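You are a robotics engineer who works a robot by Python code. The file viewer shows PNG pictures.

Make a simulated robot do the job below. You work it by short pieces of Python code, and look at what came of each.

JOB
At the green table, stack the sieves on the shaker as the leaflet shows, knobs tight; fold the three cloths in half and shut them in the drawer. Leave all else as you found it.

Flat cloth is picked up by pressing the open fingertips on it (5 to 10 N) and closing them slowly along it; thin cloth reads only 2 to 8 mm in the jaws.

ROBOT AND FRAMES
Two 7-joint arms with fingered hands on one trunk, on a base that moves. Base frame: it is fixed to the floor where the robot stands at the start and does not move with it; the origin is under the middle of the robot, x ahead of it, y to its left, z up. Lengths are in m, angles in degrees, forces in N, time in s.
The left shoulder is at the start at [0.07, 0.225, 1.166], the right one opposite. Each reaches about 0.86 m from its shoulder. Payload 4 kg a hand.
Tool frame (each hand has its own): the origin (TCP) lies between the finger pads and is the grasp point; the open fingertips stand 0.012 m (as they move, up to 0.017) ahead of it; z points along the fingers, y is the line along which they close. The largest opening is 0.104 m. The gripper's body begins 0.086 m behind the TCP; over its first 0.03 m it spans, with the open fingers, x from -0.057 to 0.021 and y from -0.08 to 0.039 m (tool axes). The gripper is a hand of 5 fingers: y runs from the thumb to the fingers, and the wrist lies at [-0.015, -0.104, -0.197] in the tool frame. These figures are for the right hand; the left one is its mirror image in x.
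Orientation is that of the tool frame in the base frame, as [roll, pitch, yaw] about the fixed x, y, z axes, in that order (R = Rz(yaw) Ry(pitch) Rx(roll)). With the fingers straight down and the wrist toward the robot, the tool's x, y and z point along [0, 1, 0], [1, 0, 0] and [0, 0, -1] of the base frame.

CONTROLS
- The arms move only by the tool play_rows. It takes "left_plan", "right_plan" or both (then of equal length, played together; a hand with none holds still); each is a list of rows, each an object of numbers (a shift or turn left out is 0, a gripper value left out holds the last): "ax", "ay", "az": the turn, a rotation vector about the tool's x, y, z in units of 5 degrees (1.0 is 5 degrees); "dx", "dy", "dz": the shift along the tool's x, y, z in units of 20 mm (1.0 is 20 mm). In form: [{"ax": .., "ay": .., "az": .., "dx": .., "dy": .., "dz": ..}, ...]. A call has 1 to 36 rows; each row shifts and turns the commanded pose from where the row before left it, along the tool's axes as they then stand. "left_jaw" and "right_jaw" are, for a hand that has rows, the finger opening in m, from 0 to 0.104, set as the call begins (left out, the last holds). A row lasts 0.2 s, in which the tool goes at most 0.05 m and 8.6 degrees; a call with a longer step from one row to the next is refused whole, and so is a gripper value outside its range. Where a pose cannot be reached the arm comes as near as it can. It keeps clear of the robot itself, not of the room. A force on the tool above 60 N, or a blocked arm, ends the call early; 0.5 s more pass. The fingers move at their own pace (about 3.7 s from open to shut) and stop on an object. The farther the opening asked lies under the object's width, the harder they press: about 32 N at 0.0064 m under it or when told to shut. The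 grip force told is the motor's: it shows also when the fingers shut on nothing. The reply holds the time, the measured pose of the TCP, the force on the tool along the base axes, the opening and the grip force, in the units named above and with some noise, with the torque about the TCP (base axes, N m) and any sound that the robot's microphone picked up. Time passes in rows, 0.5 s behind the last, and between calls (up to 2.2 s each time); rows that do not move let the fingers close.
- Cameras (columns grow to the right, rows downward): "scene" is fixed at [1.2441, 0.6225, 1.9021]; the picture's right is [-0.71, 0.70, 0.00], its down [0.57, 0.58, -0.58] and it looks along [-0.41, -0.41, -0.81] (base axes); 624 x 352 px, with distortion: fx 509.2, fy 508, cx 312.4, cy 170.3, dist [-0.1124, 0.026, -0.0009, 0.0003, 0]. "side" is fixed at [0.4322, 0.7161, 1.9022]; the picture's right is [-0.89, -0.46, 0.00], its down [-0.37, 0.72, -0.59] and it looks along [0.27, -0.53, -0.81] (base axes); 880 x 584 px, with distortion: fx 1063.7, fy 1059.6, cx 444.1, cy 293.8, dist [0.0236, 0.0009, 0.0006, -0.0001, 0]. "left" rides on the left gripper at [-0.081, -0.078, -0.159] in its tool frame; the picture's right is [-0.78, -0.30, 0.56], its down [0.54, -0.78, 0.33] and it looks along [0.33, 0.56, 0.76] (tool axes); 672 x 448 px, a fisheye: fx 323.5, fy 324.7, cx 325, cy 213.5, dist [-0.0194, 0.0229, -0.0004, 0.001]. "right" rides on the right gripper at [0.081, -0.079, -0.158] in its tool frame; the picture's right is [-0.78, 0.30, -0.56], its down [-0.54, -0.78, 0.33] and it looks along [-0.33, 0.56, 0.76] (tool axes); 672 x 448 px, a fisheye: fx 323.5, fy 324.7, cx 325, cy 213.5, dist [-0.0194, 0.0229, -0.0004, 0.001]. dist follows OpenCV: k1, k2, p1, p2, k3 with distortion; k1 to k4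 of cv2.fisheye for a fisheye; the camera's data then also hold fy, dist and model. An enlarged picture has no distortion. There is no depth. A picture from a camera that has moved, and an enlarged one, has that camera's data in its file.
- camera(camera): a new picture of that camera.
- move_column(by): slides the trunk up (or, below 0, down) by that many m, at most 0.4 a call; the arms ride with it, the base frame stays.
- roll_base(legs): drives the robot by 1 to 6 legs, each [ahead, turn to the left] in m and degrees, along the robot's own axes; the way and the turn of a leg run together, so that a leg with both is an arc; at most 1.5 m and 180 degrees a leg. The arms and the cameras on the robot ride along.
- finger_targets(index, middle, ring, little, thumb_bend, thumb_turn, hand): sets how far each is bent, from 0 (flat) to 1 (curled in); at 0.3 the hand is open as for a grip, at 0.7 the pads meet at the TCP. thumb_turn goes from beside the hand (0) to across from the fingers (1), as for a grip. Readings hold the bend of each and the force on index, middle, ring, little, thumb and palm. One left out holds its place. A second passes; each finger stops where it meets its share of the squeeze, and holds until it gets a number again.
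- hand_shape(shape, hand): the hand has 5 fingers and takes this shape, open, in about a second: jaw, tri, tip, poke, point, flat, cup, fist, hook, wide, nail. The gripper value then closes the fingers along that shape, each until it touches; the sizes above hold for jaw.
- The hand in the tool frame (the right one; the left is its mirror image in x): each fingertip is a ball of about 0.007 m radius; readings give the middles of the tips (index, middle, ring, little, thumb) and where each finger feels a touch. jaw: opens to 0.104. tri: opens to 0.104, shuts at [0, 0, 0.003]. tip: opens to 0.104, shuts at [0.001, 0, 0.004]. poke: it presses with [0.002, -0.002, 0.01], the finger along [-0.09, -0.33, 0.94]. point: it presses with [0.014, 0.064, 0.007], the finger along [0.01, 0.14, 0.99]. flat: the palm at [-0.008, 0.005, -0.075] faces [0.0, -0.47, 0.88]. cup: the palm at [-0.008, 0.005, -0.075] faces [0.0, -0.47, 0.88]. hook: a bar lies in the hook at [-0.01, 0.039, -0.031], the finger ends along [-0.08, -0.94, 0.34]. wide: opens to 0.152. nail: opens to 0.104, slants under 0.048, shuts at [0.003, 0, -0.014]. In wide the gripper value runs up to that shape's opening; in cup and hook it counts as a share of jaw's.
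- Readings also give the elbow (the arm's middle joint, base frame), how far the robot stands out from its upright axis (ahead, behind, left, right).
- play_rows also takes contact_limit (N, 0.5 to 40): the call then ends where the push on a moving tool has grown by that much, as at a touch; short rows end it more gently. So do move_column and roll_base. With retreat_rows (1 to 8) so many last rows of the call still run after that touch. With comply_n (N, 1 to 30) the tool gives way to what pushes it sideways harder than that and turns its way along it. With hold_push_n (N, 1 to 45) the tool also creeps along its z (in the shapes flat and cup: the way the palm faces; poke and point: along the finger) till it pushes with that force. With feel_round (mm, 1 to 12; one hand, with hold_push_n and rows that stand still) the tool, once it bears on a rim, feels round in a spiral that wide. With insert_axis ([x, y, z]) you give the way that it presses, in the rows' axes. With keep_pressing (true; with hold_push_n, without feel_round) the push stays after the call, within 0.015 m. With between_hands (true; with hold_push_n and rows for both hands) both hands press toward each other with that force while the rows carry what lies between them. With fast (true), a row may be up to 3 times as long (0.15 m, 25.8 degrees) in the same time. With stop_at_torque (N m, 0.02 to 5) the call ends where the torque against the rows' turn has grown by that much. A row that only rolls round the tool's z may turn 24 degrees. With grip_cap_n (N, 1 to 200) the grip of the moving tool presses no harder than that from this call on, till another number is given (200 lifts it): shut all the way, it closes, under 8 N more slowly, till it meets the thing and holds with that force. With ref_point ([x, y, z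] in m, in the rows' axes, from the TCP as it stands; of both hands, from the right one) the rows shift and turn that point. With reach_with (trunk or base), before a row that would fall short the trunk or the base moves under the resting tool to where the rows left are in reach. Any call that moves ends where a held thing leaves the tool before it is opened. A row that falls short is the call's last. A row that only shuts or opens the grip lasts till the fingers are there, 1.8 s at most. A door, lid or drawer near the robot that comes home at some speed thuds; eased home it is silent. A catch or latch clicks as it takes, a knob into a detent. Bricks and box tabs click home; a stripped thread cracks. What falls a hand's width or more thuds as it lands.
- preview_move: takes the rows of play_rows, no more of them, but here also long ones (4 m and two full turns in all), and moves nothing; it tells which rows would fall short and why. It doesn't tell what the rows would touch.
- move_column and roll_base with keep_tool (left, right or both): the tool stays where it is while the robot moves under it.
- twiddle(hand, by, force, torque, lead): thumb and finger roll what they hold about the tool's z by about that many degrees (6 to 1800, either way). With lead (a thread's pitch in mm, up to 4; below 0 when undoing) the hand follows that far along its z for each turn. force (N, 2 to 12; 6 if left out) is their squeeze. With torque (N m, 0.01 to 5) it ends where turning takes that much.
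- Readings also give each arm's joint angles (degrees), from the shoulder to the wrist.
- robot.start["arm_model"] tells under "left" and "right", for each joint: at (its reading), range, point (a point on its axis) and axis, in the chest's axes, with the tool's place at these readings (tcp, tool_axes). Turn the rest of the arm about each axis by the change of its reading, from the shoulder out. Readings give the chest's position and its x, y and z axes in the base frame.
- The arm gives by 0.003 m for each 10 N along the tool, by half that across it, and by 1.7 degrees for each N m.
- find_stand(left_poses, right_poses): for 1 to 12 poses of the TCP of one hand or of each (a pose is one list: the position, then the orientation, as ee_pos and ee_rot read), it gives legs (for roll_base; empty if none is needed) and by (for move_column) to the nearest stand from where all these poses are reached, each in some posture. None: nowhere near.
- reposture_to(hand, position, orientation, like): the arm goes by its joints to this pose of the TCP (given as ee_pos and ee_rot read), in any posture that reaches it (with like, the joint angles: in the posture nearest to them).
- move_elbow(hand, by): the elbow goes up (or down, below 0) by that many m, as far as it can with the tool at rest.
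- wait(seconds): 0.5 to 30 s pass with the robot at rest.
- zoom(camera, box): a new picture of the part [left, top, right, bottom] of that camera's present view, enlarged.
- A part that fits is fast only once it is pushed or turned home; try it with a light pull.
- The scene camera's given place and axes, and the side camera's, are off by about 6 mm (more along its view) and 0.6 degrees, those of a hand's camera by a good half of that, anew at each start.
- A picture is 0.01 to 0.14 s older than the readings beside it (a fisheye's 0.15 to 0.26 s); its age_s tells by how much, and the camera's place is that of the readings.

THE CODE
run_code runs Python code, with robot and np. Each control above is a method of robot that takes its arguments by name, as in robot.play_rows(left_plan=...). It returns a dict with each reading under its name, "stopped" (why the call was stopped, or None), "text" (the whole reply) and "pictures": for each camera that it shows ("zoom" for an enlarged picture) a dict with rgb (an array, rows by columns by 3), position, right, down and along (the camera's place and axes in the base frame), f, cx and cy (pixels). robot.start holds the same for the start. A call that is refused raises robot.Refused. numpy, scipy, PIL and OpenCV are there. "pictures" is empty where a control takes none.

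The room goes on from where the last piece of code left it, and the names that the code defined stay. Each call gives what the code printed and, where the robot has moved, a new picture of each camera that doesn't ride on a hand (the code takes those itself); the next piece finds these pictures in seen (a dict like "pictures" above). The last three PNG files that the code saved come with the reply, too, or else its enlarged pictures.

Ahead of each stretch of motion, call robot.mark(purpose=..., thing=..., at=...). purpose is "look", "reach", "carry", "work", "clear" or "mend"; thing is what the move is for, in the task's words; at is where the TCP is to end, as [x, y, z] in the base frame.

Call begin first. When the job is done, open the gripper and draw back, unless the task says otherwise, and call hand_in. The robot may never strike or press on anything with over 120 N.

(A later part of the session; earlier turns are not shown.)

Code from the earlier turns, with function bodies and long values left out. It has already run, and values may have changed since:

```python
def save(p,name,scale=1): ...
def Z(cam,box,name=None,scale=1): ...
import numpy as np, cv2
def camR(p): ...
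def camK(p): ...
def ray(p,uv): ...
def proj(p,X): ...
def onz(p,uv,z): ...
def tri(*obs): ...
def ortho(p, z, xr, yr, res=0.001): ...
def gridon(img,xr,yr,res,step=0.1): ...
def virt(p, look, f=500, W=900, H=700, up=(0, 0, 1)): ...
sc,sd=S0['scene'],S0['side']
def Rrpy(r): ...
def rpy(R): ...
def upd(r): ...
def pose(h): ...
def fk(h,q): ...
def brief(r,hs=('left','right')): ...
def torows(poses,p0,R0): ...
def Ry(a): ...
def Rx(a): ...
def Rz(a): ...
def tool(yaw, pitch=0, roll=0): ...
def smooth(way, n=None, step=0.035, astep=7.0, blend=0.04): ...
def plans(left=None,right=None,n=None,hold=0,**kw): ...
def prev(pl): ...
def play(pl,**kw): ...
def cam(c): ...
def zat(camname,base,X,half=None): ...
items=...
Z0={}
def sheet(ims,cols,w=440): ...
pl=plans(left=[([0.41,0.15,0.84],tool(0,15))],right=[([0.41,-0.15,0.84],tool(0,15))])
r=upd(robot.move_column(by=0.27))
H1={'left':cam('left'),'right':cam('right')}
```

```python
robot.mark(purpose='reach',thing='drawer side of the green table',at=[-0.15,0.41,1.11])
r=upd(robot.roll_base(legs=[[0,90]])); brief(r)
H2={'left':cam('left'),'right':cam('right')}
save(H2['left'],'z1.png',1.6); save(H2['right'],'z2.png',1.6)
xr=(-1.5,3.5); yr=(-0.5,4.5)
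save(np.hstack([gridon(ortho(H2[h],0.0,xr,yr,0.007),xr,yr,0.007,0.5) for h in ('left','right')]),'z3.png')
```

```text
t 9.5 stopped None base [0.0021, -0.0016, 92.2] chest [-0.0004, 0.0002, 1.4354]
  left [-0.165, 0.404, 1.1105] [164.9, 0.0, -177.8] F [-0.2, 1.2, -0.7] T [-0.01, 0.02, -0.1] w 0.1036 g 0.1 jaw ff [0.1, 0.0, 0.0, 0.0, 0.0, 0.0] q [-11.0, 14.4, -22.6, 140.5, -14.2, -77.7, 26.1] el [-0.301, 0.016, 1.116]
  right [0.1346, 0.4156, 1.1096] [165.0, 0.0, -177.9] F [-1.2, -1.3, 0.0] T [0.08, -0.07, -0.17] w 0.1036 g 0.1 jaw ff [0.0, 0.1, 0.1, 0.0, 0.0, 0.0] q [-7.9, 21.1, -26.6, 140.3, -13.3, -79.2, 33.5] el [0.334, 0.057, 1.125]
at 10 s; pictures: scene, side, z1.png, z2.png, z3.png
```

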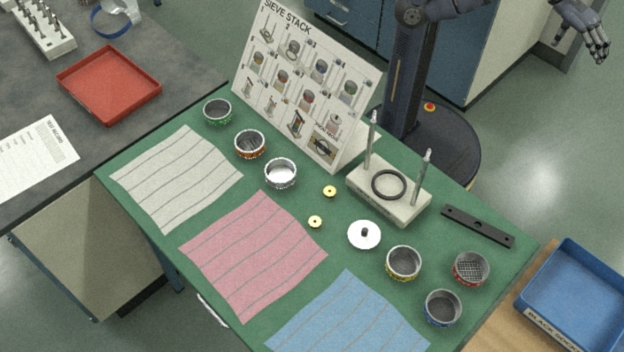

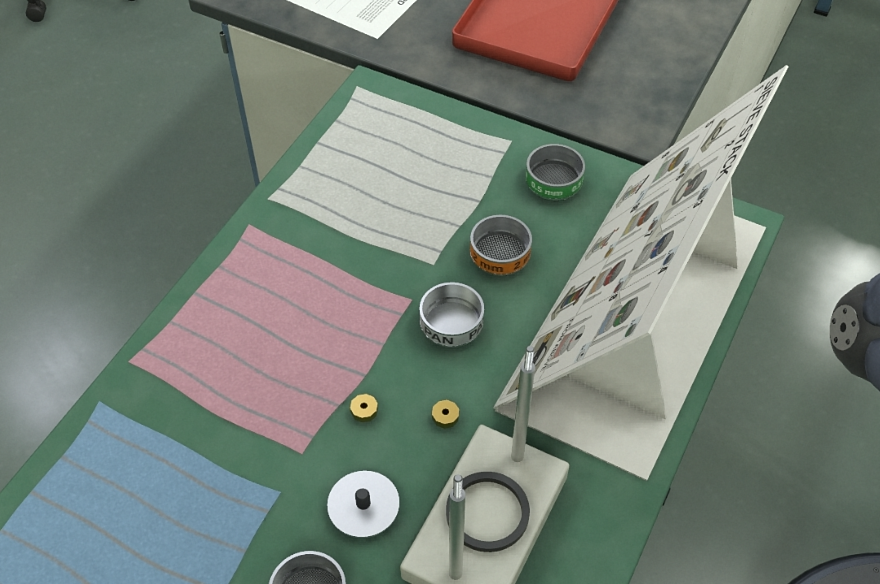

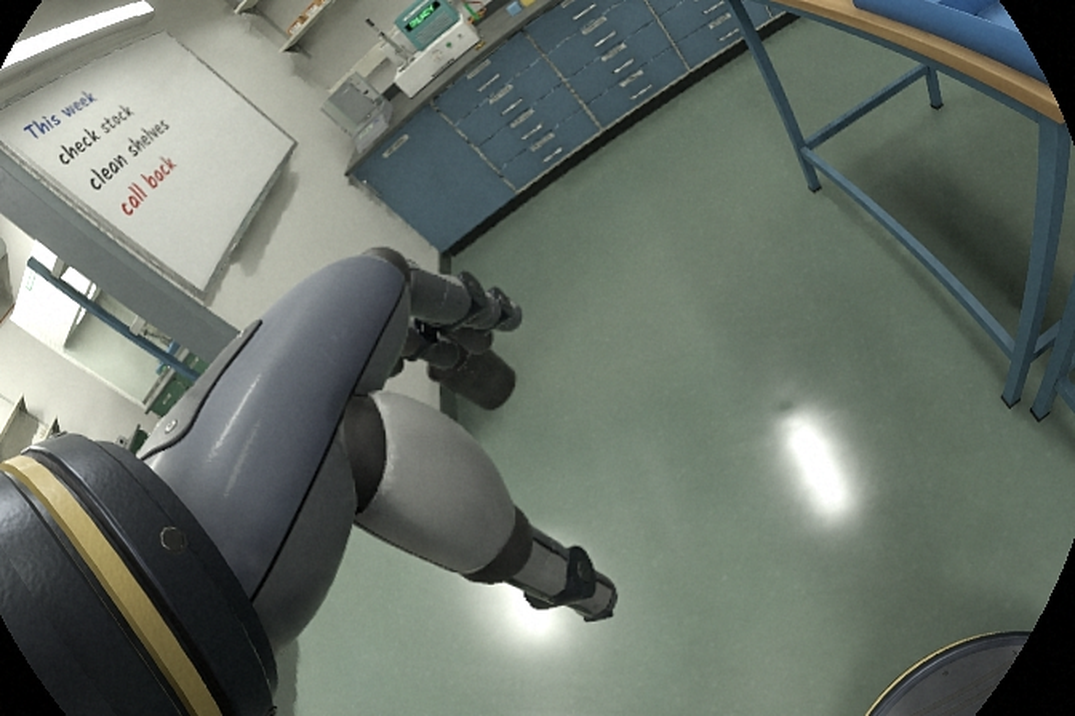

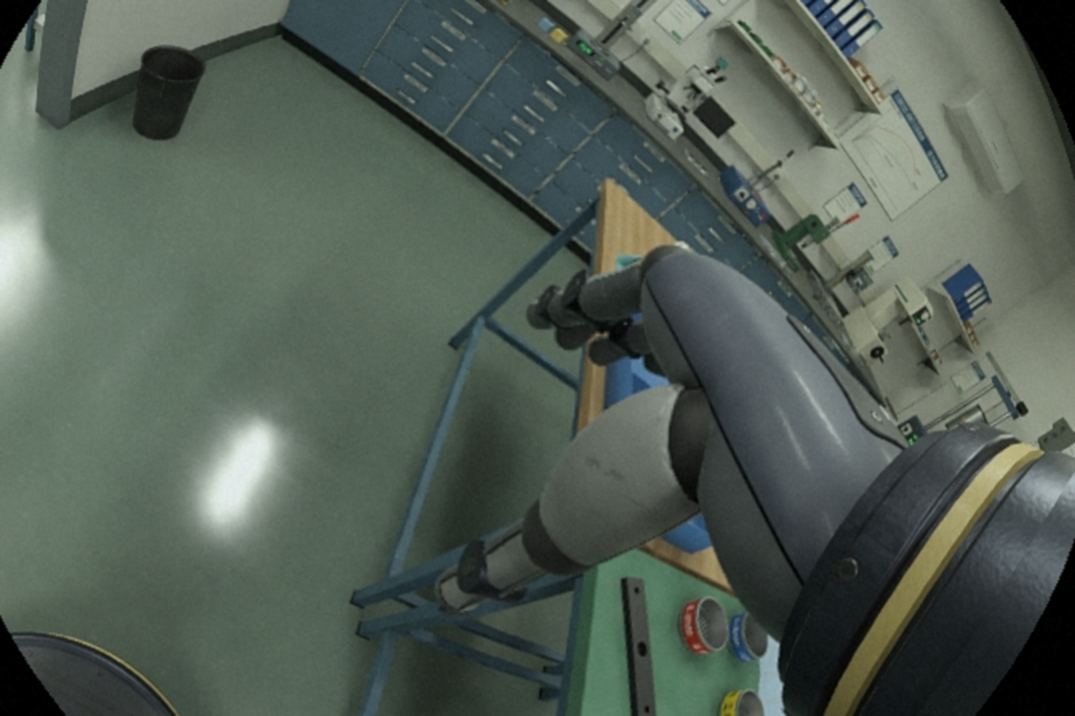

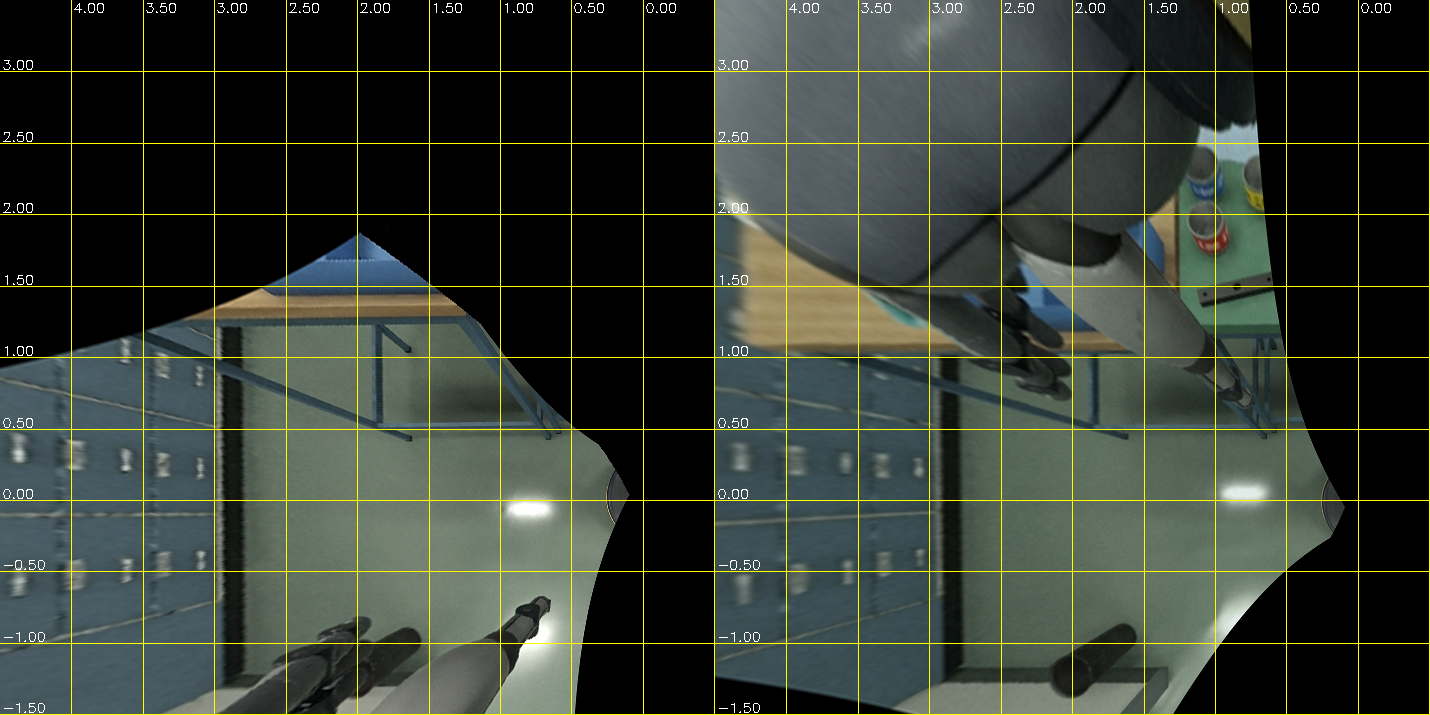

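```python
robot.mark(purpose='reach',thing='drawer side of the green table',at=[0.88,2.35,1.11])
r=upd(robot.roll_base(legs=[[1.2,-0.5],[0.47,-1.0],[0.82,-89.5]])); brief(r)
H3={'left':cam('left'),'right':cam('right')}
save(H3['left'],'z1.png',1.6); save(H3['right'],'z2.png',1.6)
xr=(0,5); yr=(-1,4)
save(np.hstack([gridon(ortho(H3[h],0.0,xr,yr,0.007),xr,yr,0.007,0.5) for h in ('left','right')]),'z3.png')
```

```text
t 22.5 stopped None base [0.4812, 2.1821, -2.0] chest [0.4826, 2.1832, 1.4354]
  left [0.8967, 2.3194, 1.1101] [165.0, -0.1, 88.2] F [0.0, 0.4, 0.3] T [0.03, 0.05, -0.12] w 0.1036 g 0.0 jaw ff [0.1, 0.0, 0.0, 0.0, 0.0, 0.0] q [-11.0, 14.4, -22.6, 140.4, -14.2, -77.7, 26.1] el [0.518, 2.482, 1.116]
  right [0.8871, 2.0198, 1.1093] [165.0, 0.0, 88.1] F [-1.0, 0.1, -0.5] T [-0.1, -0.11, -0.01] w 0.1036 g 0.0 jaw ff [0.0, 0.0, 0.0, 0.0, 0.1, 0.0] q [-8.0, 21.1, -26.5, 140.3, -13.3, -79.2, 33.6] el [0.515, 1.847, 1.125]
  > cut short: leg 3
at 22 s; pictures: scene, side, z1.png, z2.png, z3.png
```

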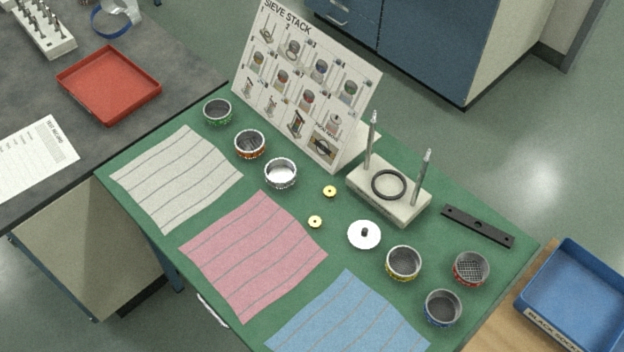

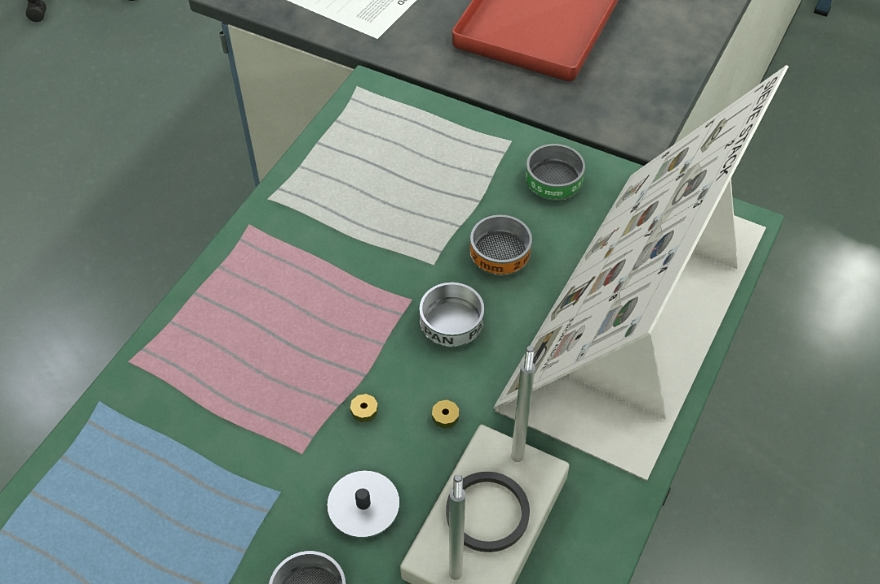

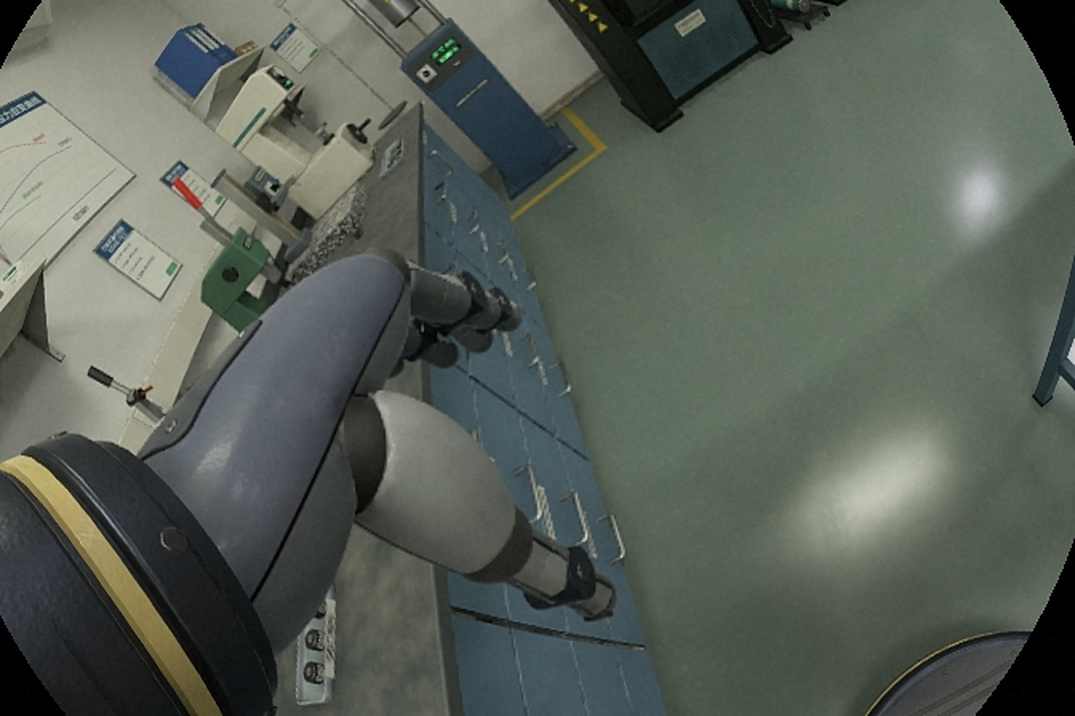

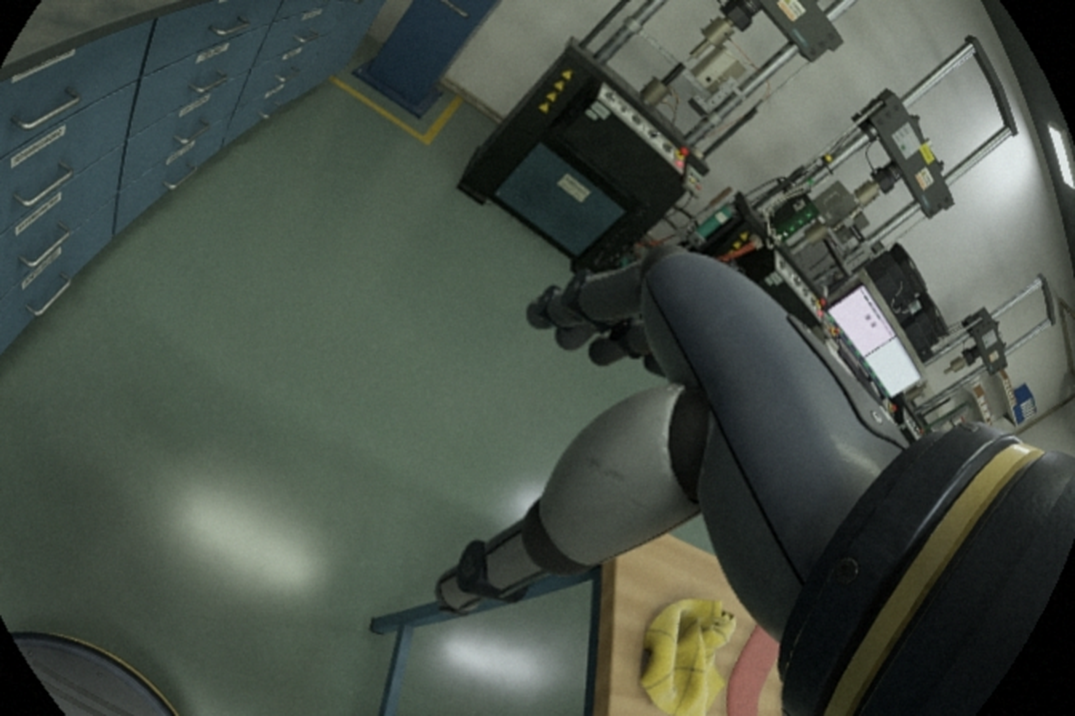

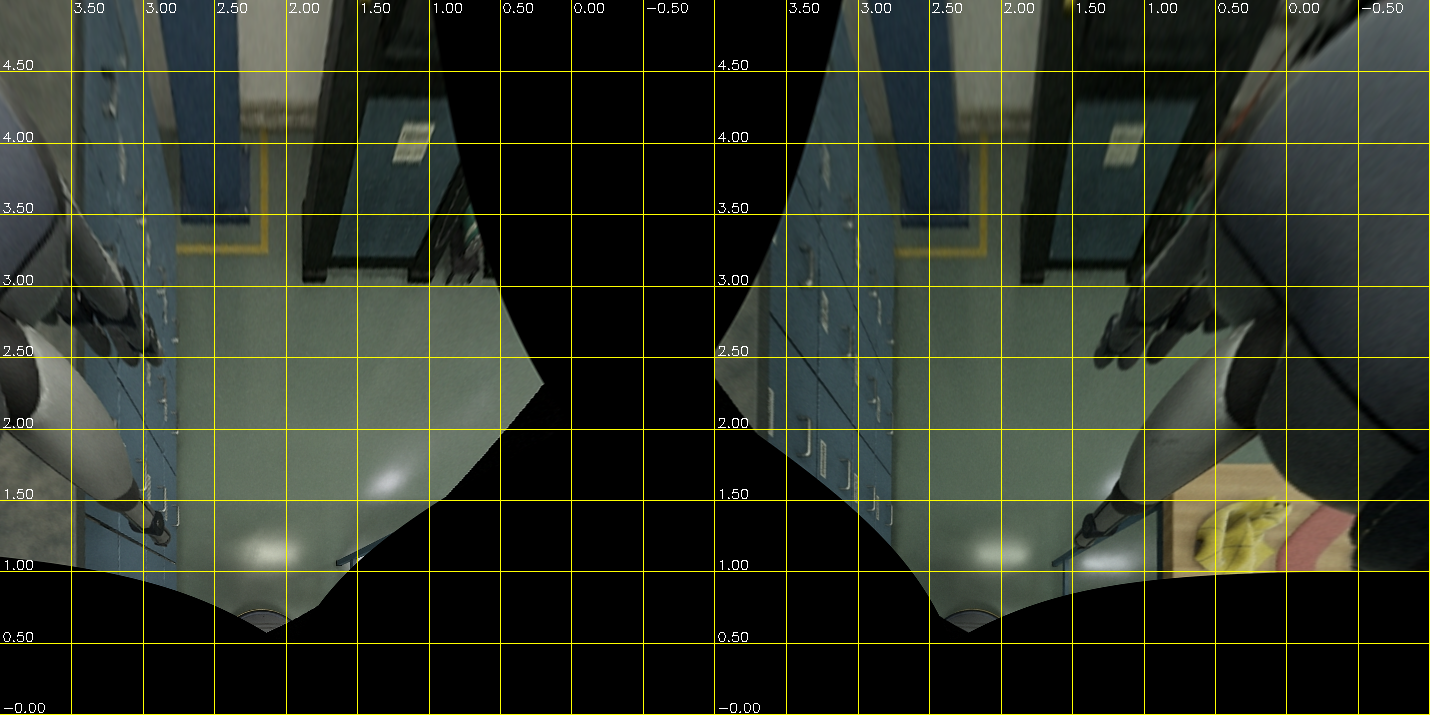

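```python
print([l for l in r['text'].split('\n') if 'left_' not in l and 'right_' not in l])
robot.mark(purpose='reach',thing='drawer side of the green table',at=[2.1,1.14,1.11])
r=upd(robot.roll_base(legs=[[0.87,2.0],[0.94,-88.0]])); brief(r)
H4={'left':cam('left'),'right':cam('right')}
save(H4['left'],'z1.png',1.6); save(H4['right'],'z2.png',1.6)
xr=(0,4); yr=(-2,2)
save(np.hstack([gridon(ortho(H4[h],0.0,xr,yr,0.006),xr,yr,0.006,0.5) for h in ('left','right')]),'z3.png')
```

```text
['t: 22.5', 'trunk travel left (down, up): [-0.93, 0.01]', 'robot x, y, heading: [0.4812, 2.1821, -2.0]', 'stands out: [0.48, 0.27, 0.37, 0.41]', 'chest position: [0.4826, 2.1832, 1.4354]', 'chest axes: [[0.9995, -0.0328, -0.0006], [0.0328, 0.9995, 0.0001], [0.0006, -0.0001, 1.0]]', 'cut short: leg 3']
t 32.1 stopped None base [1.9621, 1.5777, -88.3] chest [1.9622, 1.574, 1.4354]
  left [2.1249, 1.1698, 1.1097] [165.0, -0.1, 1.9] F [-0.3, -1.1, 0.6] T [0.23, -0.27, 0.13] w 0.1036 g 0.0 jaw ff [0.1, 0.0, 0.0, 0.1, 0.1, 0.0] q [-11.2, 14.4, -22.6, 140.4, -14.3, -77.6, 26.1] el [2.263, 1.558, 1.116]
  right [1.825, 1.1598, 1.109] [165.0, 0.0, 1.8] F [0.9, -0.2, 0.4] T [0.12, 0.02, -0.1] w 0.1036 g 0.0 jaw ff [0.0, 0.0, 0.0, 0.0, 0.1, 0.1] q [-8.1, 21.1, -26.5, 140.3, -13.3, -79.1, 33.6] el [1.628, 1.52, 1.125]
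  > cut short: leg 2
at 32 s; pictures: scene, side, z1.png, z2.png, z3.png
```

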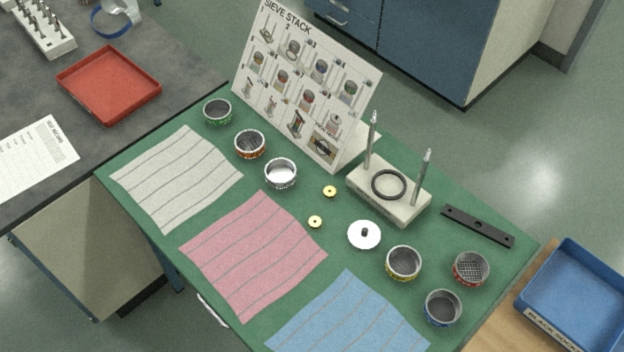

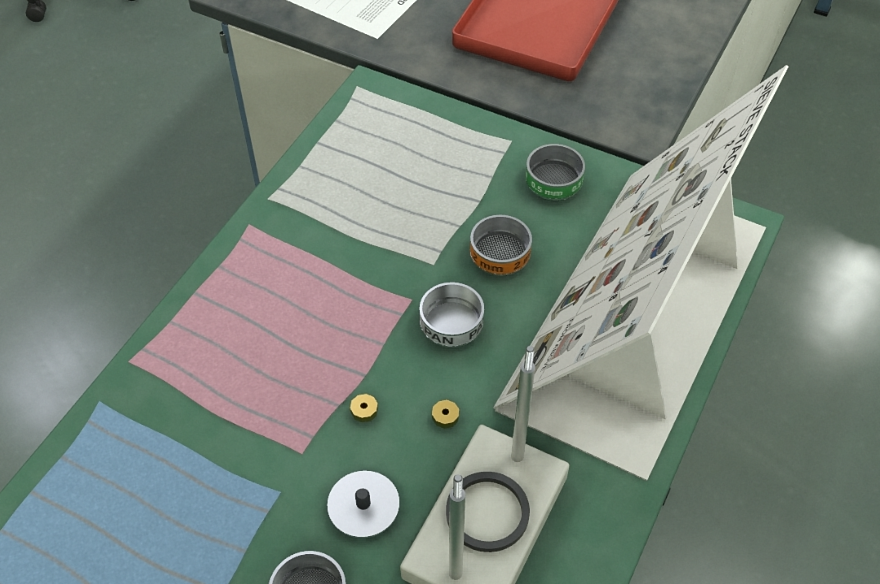

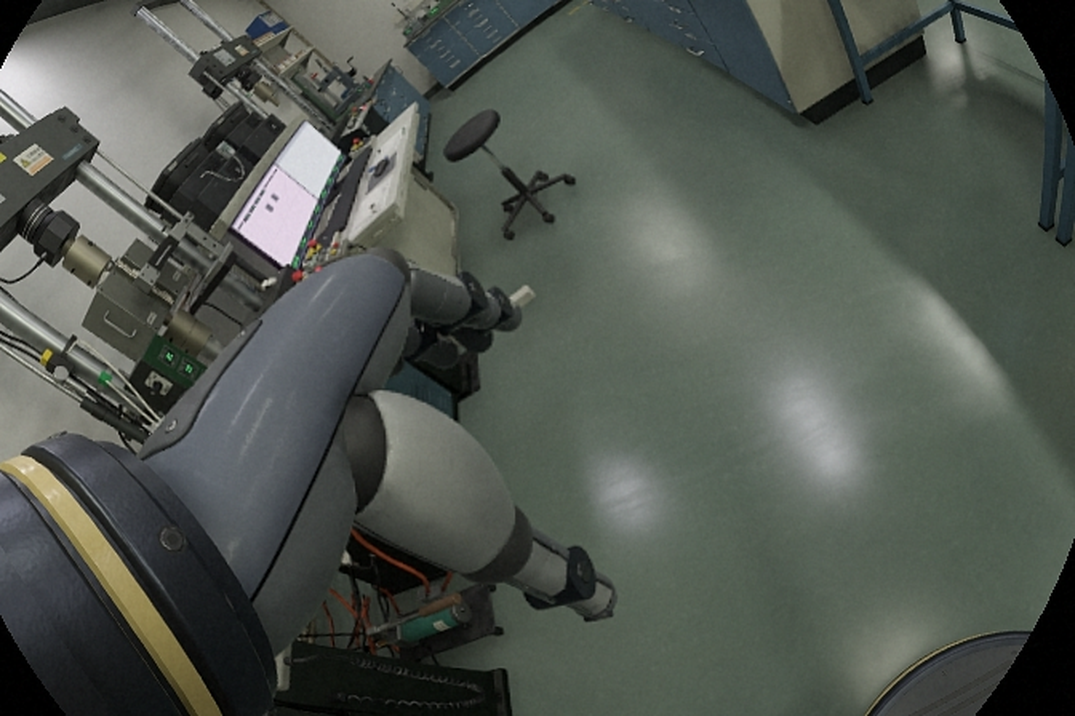

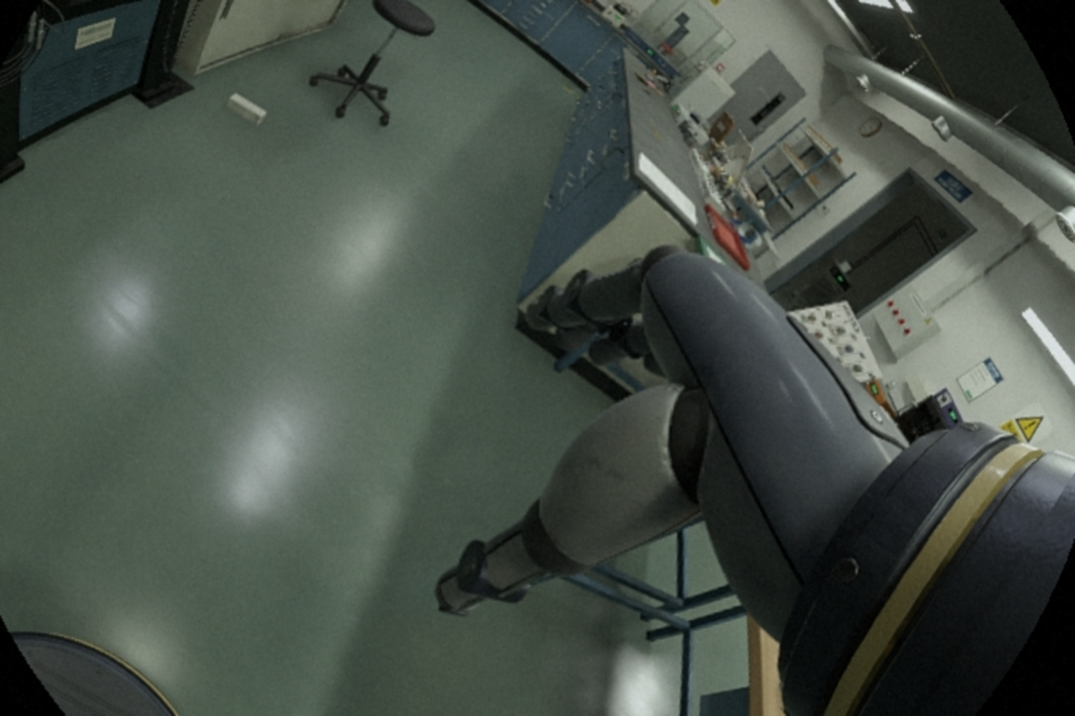

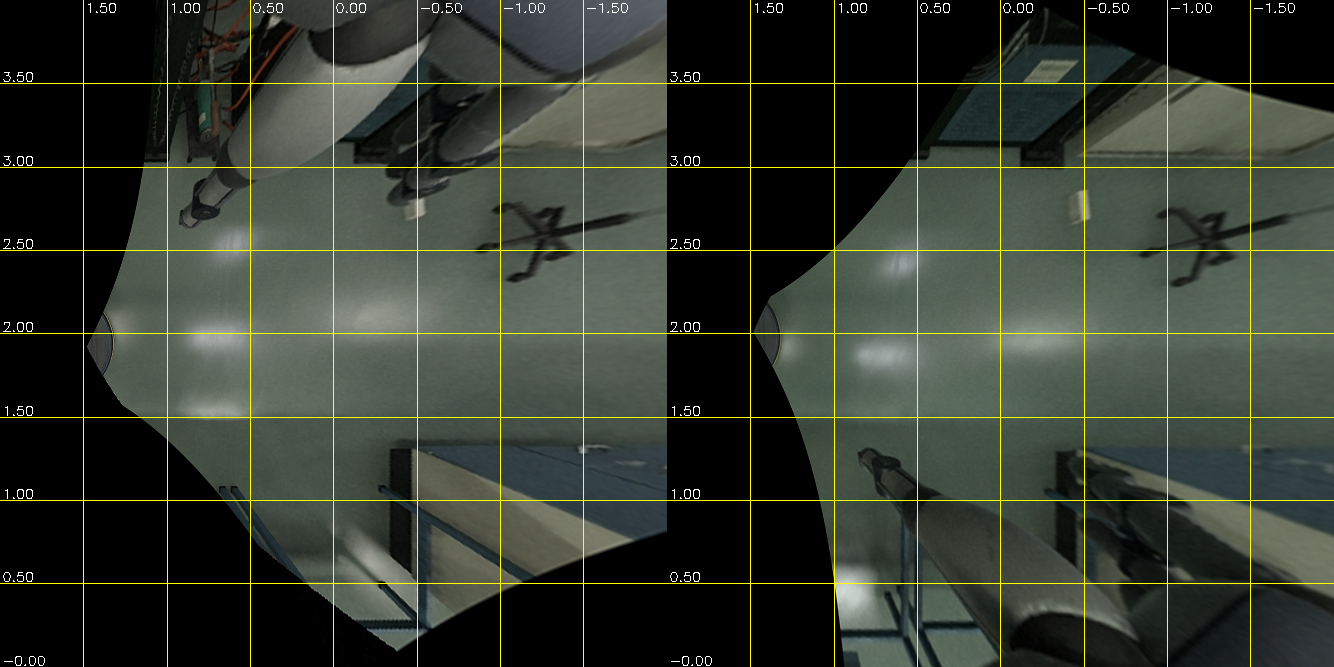

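```python
robot.mark(purpose='reach',thing='drawer side of the green table',at=[1.27,0.05,1.11])
r=upd(robot.roll_base(legs=[[1.07,-1.7],[0.471,-89.0]])); brief(r)
H5={'left':cam('left'),'right':cam('right')}
save(H5['left'],'z1.png',1.6); save(H5['right'],'z2.png',1.6)
```

```text
t 41.8 stopped None base [1.7056, 0.184, -177.1] chest [1.7042, 0.1839, 1.4354]
  left [1.3047, 0.0104, 1.1095] [165.0, -0.1, -86.6] F [0.2, -0.9, 1.3] T [-0.13, -0.2, -0.06] w 0.1036 g 0.0 jaw ff [0.1, 0.0, 0.0, 0.0, 0.0, 0.0] q [-11.3, 14.5, -22.5, 140.5, -14.3, -77.5, 26.1] el [1.697, -0.117, 1.117]
  right [1.2868, 0.31, 1.1089] [165.0, 0.0, -86.7] F [-0.1, -0.6, -0.5] T [0.0, -0.04, -0.02] w 0.1036 g 0.0 jaw ff [0.0, 0.1, 0.1, 0.0, 0.0, 0.1] q [-8.1, 21.1, -26.5, 140.3, -13.3, -79.1, 33.5] el [1.642, 0.516, 1.125]
  > cut short: leg 2
at 42 s; pictures: scene, side, z1.png, z2.png
```

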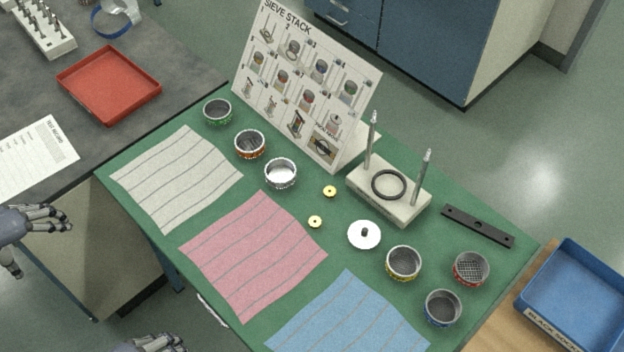

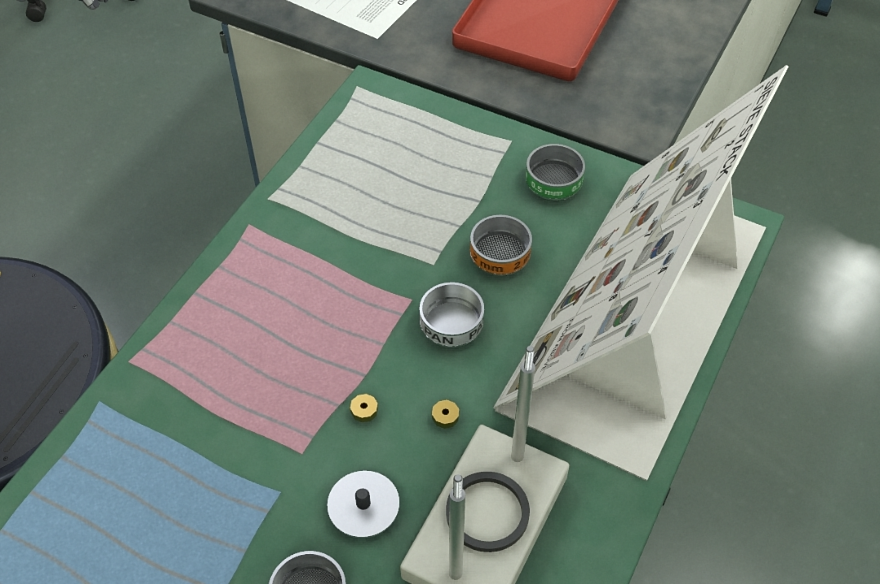

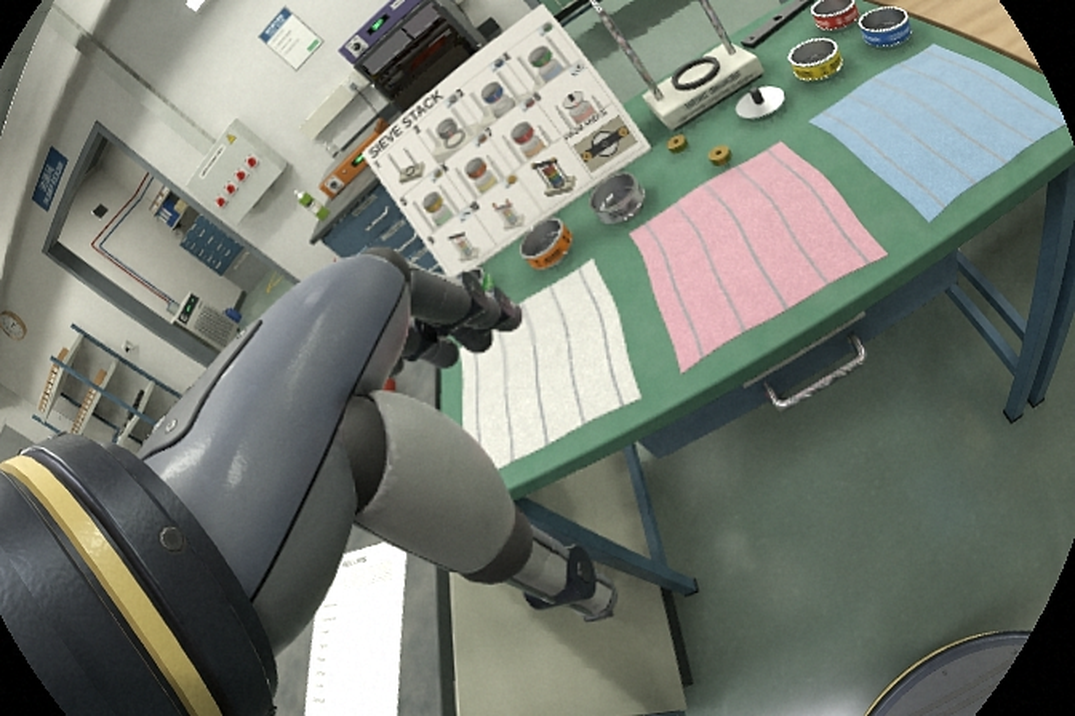

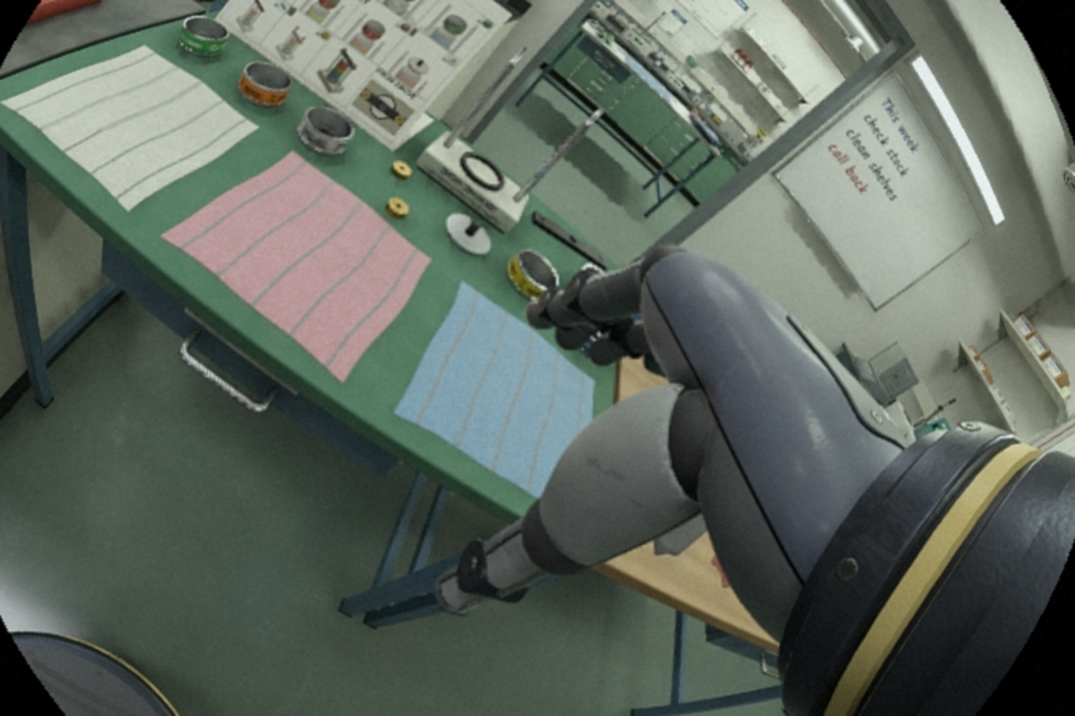

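```python
def zw(c,base,X,rad):
    # zoom round world point X, rad m wide each way
    X=np.array(X,float); d=X-base['position']; D=np.linalg.norm(d)
    uv=proj(base,X); H,W=base['rgb'].shape[:2]
    hw=max(base['f']*rad/D,W/12*0.0+8); hh=hw
    box=[max(0,uv[0]-hw),max(0,uv[1]-hh),min(W,uv[0]+hw),min(H,uv[1]+hh)]
    if box[2]-box[0]<8 or box[3]-box[1]<8: return None
    return Z(c,[float(b) for b in box])
def upright(p,X,rad,N=700,up=(0,0,1)):
    d=np.array(X)-p['position']; D=np.linalg.norm(d)
    return virt(p,d,f=N/2*D/rad,W=N,H=N,up=up)
D5={h:zw(h,H5[h],[1.11,0.145,0.72],0.27) for h in ('left','right')}
U5={h:upright(D5[h],[1.11,0.145,0.72],0.27,1000) for h in D5}
save(U5['left'],'z1.png'); save(U5['right'],'z2.png')
Z5={}
for h in ('left','right'):
    for k,X in items.items():
        p=zw(h,H5[h],X,0.12)
        if p is not None: Z5[h,k]=p
save(sheet([upright(v,items[k[1]],0.1,300)['rgb'] for k,v in Z5.items()],5,280),'z3.png')
print(list(Z5.keys()))
```

```text
[('left', 'pan'), ('left', 'orange'), ('left', 'green'), ('left', 'yellow'), ('left', 'blue'), ('left', 'red'), ('left', 'lid'), ('left', 'knobA'), ('left', 'knobB'), ('left', 'ring'), ('left', 'postR'), ('left', 'postL'), ('left', 'bar'), ('right', 'pan'), ('right', 'orange'), ('right', 'green'), ('right', 'yellow'), ('right', 'blue'), ('right', 'red'), ('right', 'lid'), ('right', 'knobA'), ('right', 'knobB'), ('right', 'ring'), ('right', 'postR'), ('right', 'postL'), ('right', 'bar')]
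at 42 s; pictures: z1.png, z2.png, z3.png
```

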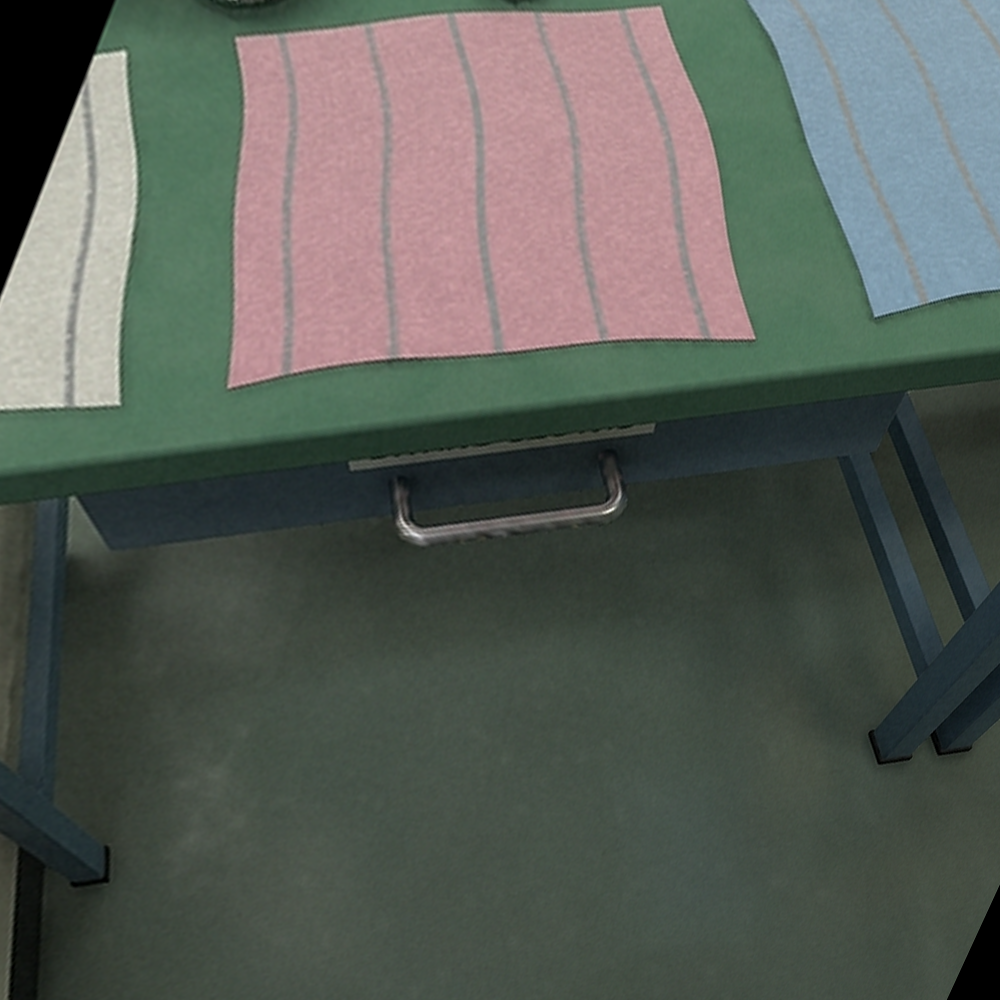

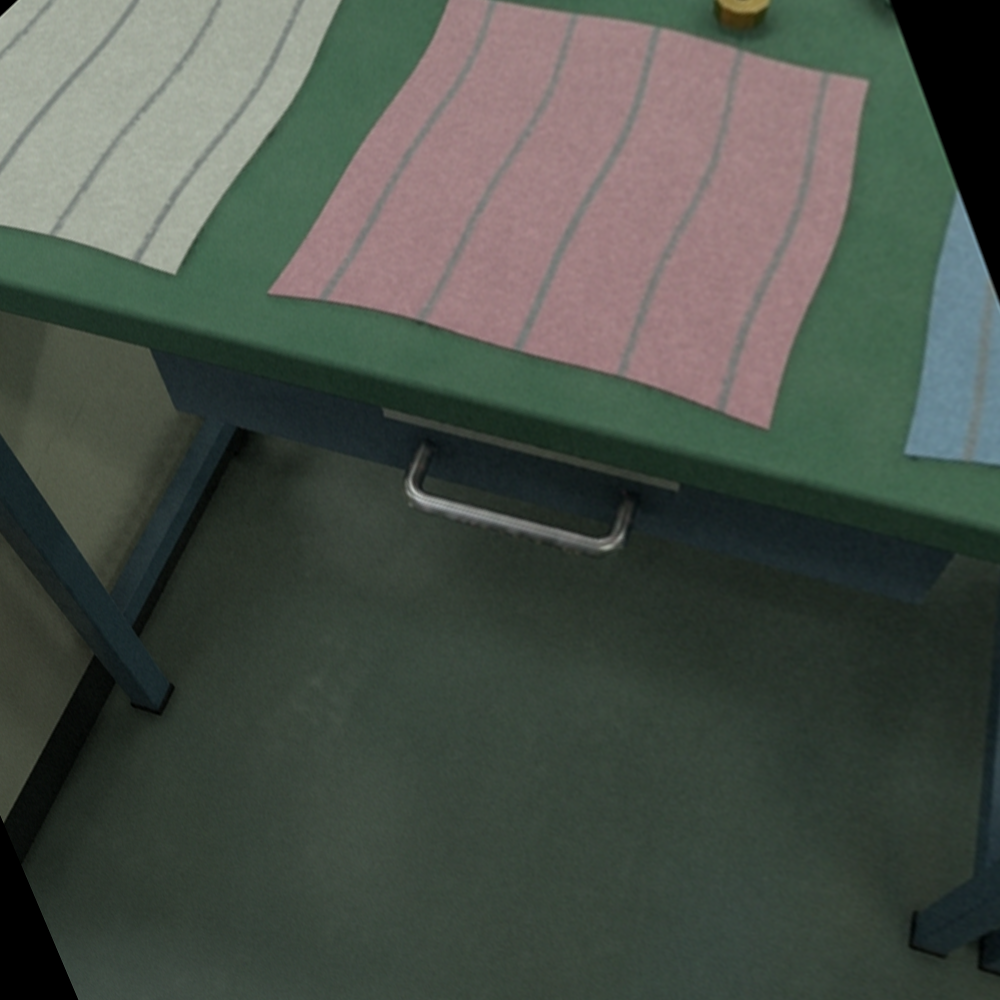

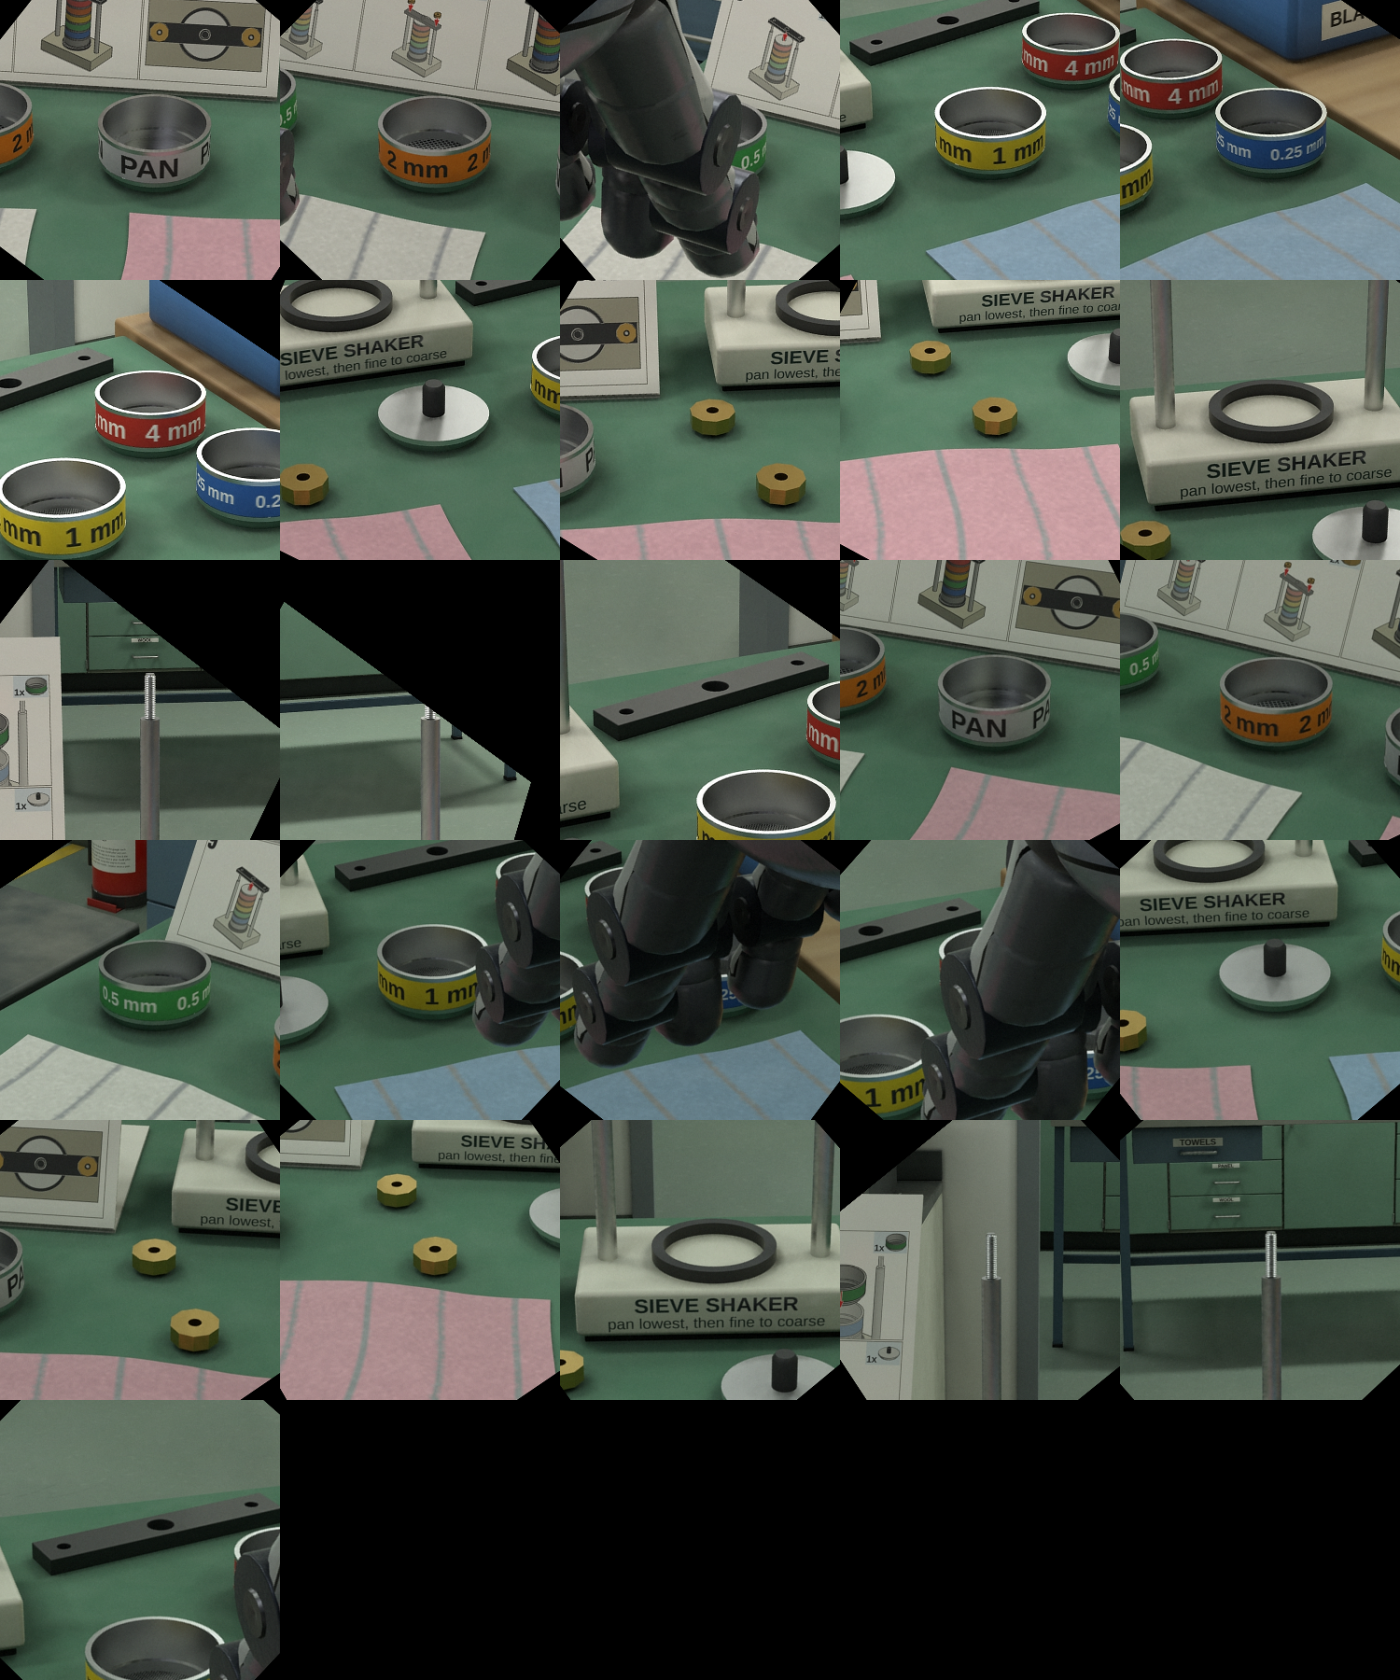

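```python
for k in list(Z5)[:4]: print(Z5[k]['position'],Z5[k]['along'])
for n,a,b in [('hL',(409,533),(415,493)),('hR',(617,508),(610,543)),('rootL',(398,484),(425,449)),('rootR',(608,458),(630,499)),('dBL',(108,549),(178,409)),('dBR',(872,453),(920,601)),('pinkL',(228,389),(269,293)),('pinkR',(755,339),(769,428))]:
    print(n,*tri((U5['left'],a),(U5['right'],b)))
print(onz(U5['left'],[(105,882),(880,763)],0))
G=lambda x,y,z,yaw=180:[x,y,z]+list(rpy(tool(yaw)))
r=robot.find_stand(left_poses=[G(.765,.03,.83),G(.75,-.25,.83),G(.612,.259,.87),G(.612,.184,1.07)],right_poses=[G(.525,.475,.815),G(.765,.545,.83),G(.612,.259,.90),G(.612,.335,1.1)])
print(r['text'])
```

```text
[1.417  0.0994 1.2424] [-0.7127 -0.3764 -0.5921]
[1.417  0.0994 1.2424] [-0.7127 -0.3764 -0.5921]
[1.417  0.0994 1.2424] [-0.7127 -0.3764 -0.5921]
[1.417  0.0994 1.2424] [-0.7127 -0.3764 -0.5921]
hL [1.1083 0.0939 0.6971] [0.0016192792957349178, 0.0016192792957349226]
hR [1.1177 0.208  0.7135] [0.002487371998245838, 0.002487371998245902]
rootL [1.081  0.0913 0.7034] [0.00044304343376019563, 0.00044304343376024626]
rootR [1.0806 0.2114 0.7039] [0.0012174856816950263, 0.0012174856816949502]
dBL [ 1.0641 -0.0869  0.6459] [0.0013859403702582381, 0.0013859403702580105]
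dBR [1.0706 0.3846 0.6563] [0.0019764516824410747, 0.001976451682440874]
pinkL [1.0886 0.02   0.8196] [0.0016674351626618862, 0.0016674351626618867]
pinkR [1.1011 0.2676 0.8259] [0.0012417537935129482, 0.0012417537935127706]
[[ 1.0946 -0.2795  0.    ]
 [ 1.0911  0.581   0.    ]]
legs: [[0.0, -8.1], [0.5303, 0.0], [0.0, 8.1]]
by: -0.2
at 42 s; pictures: scene, side
```

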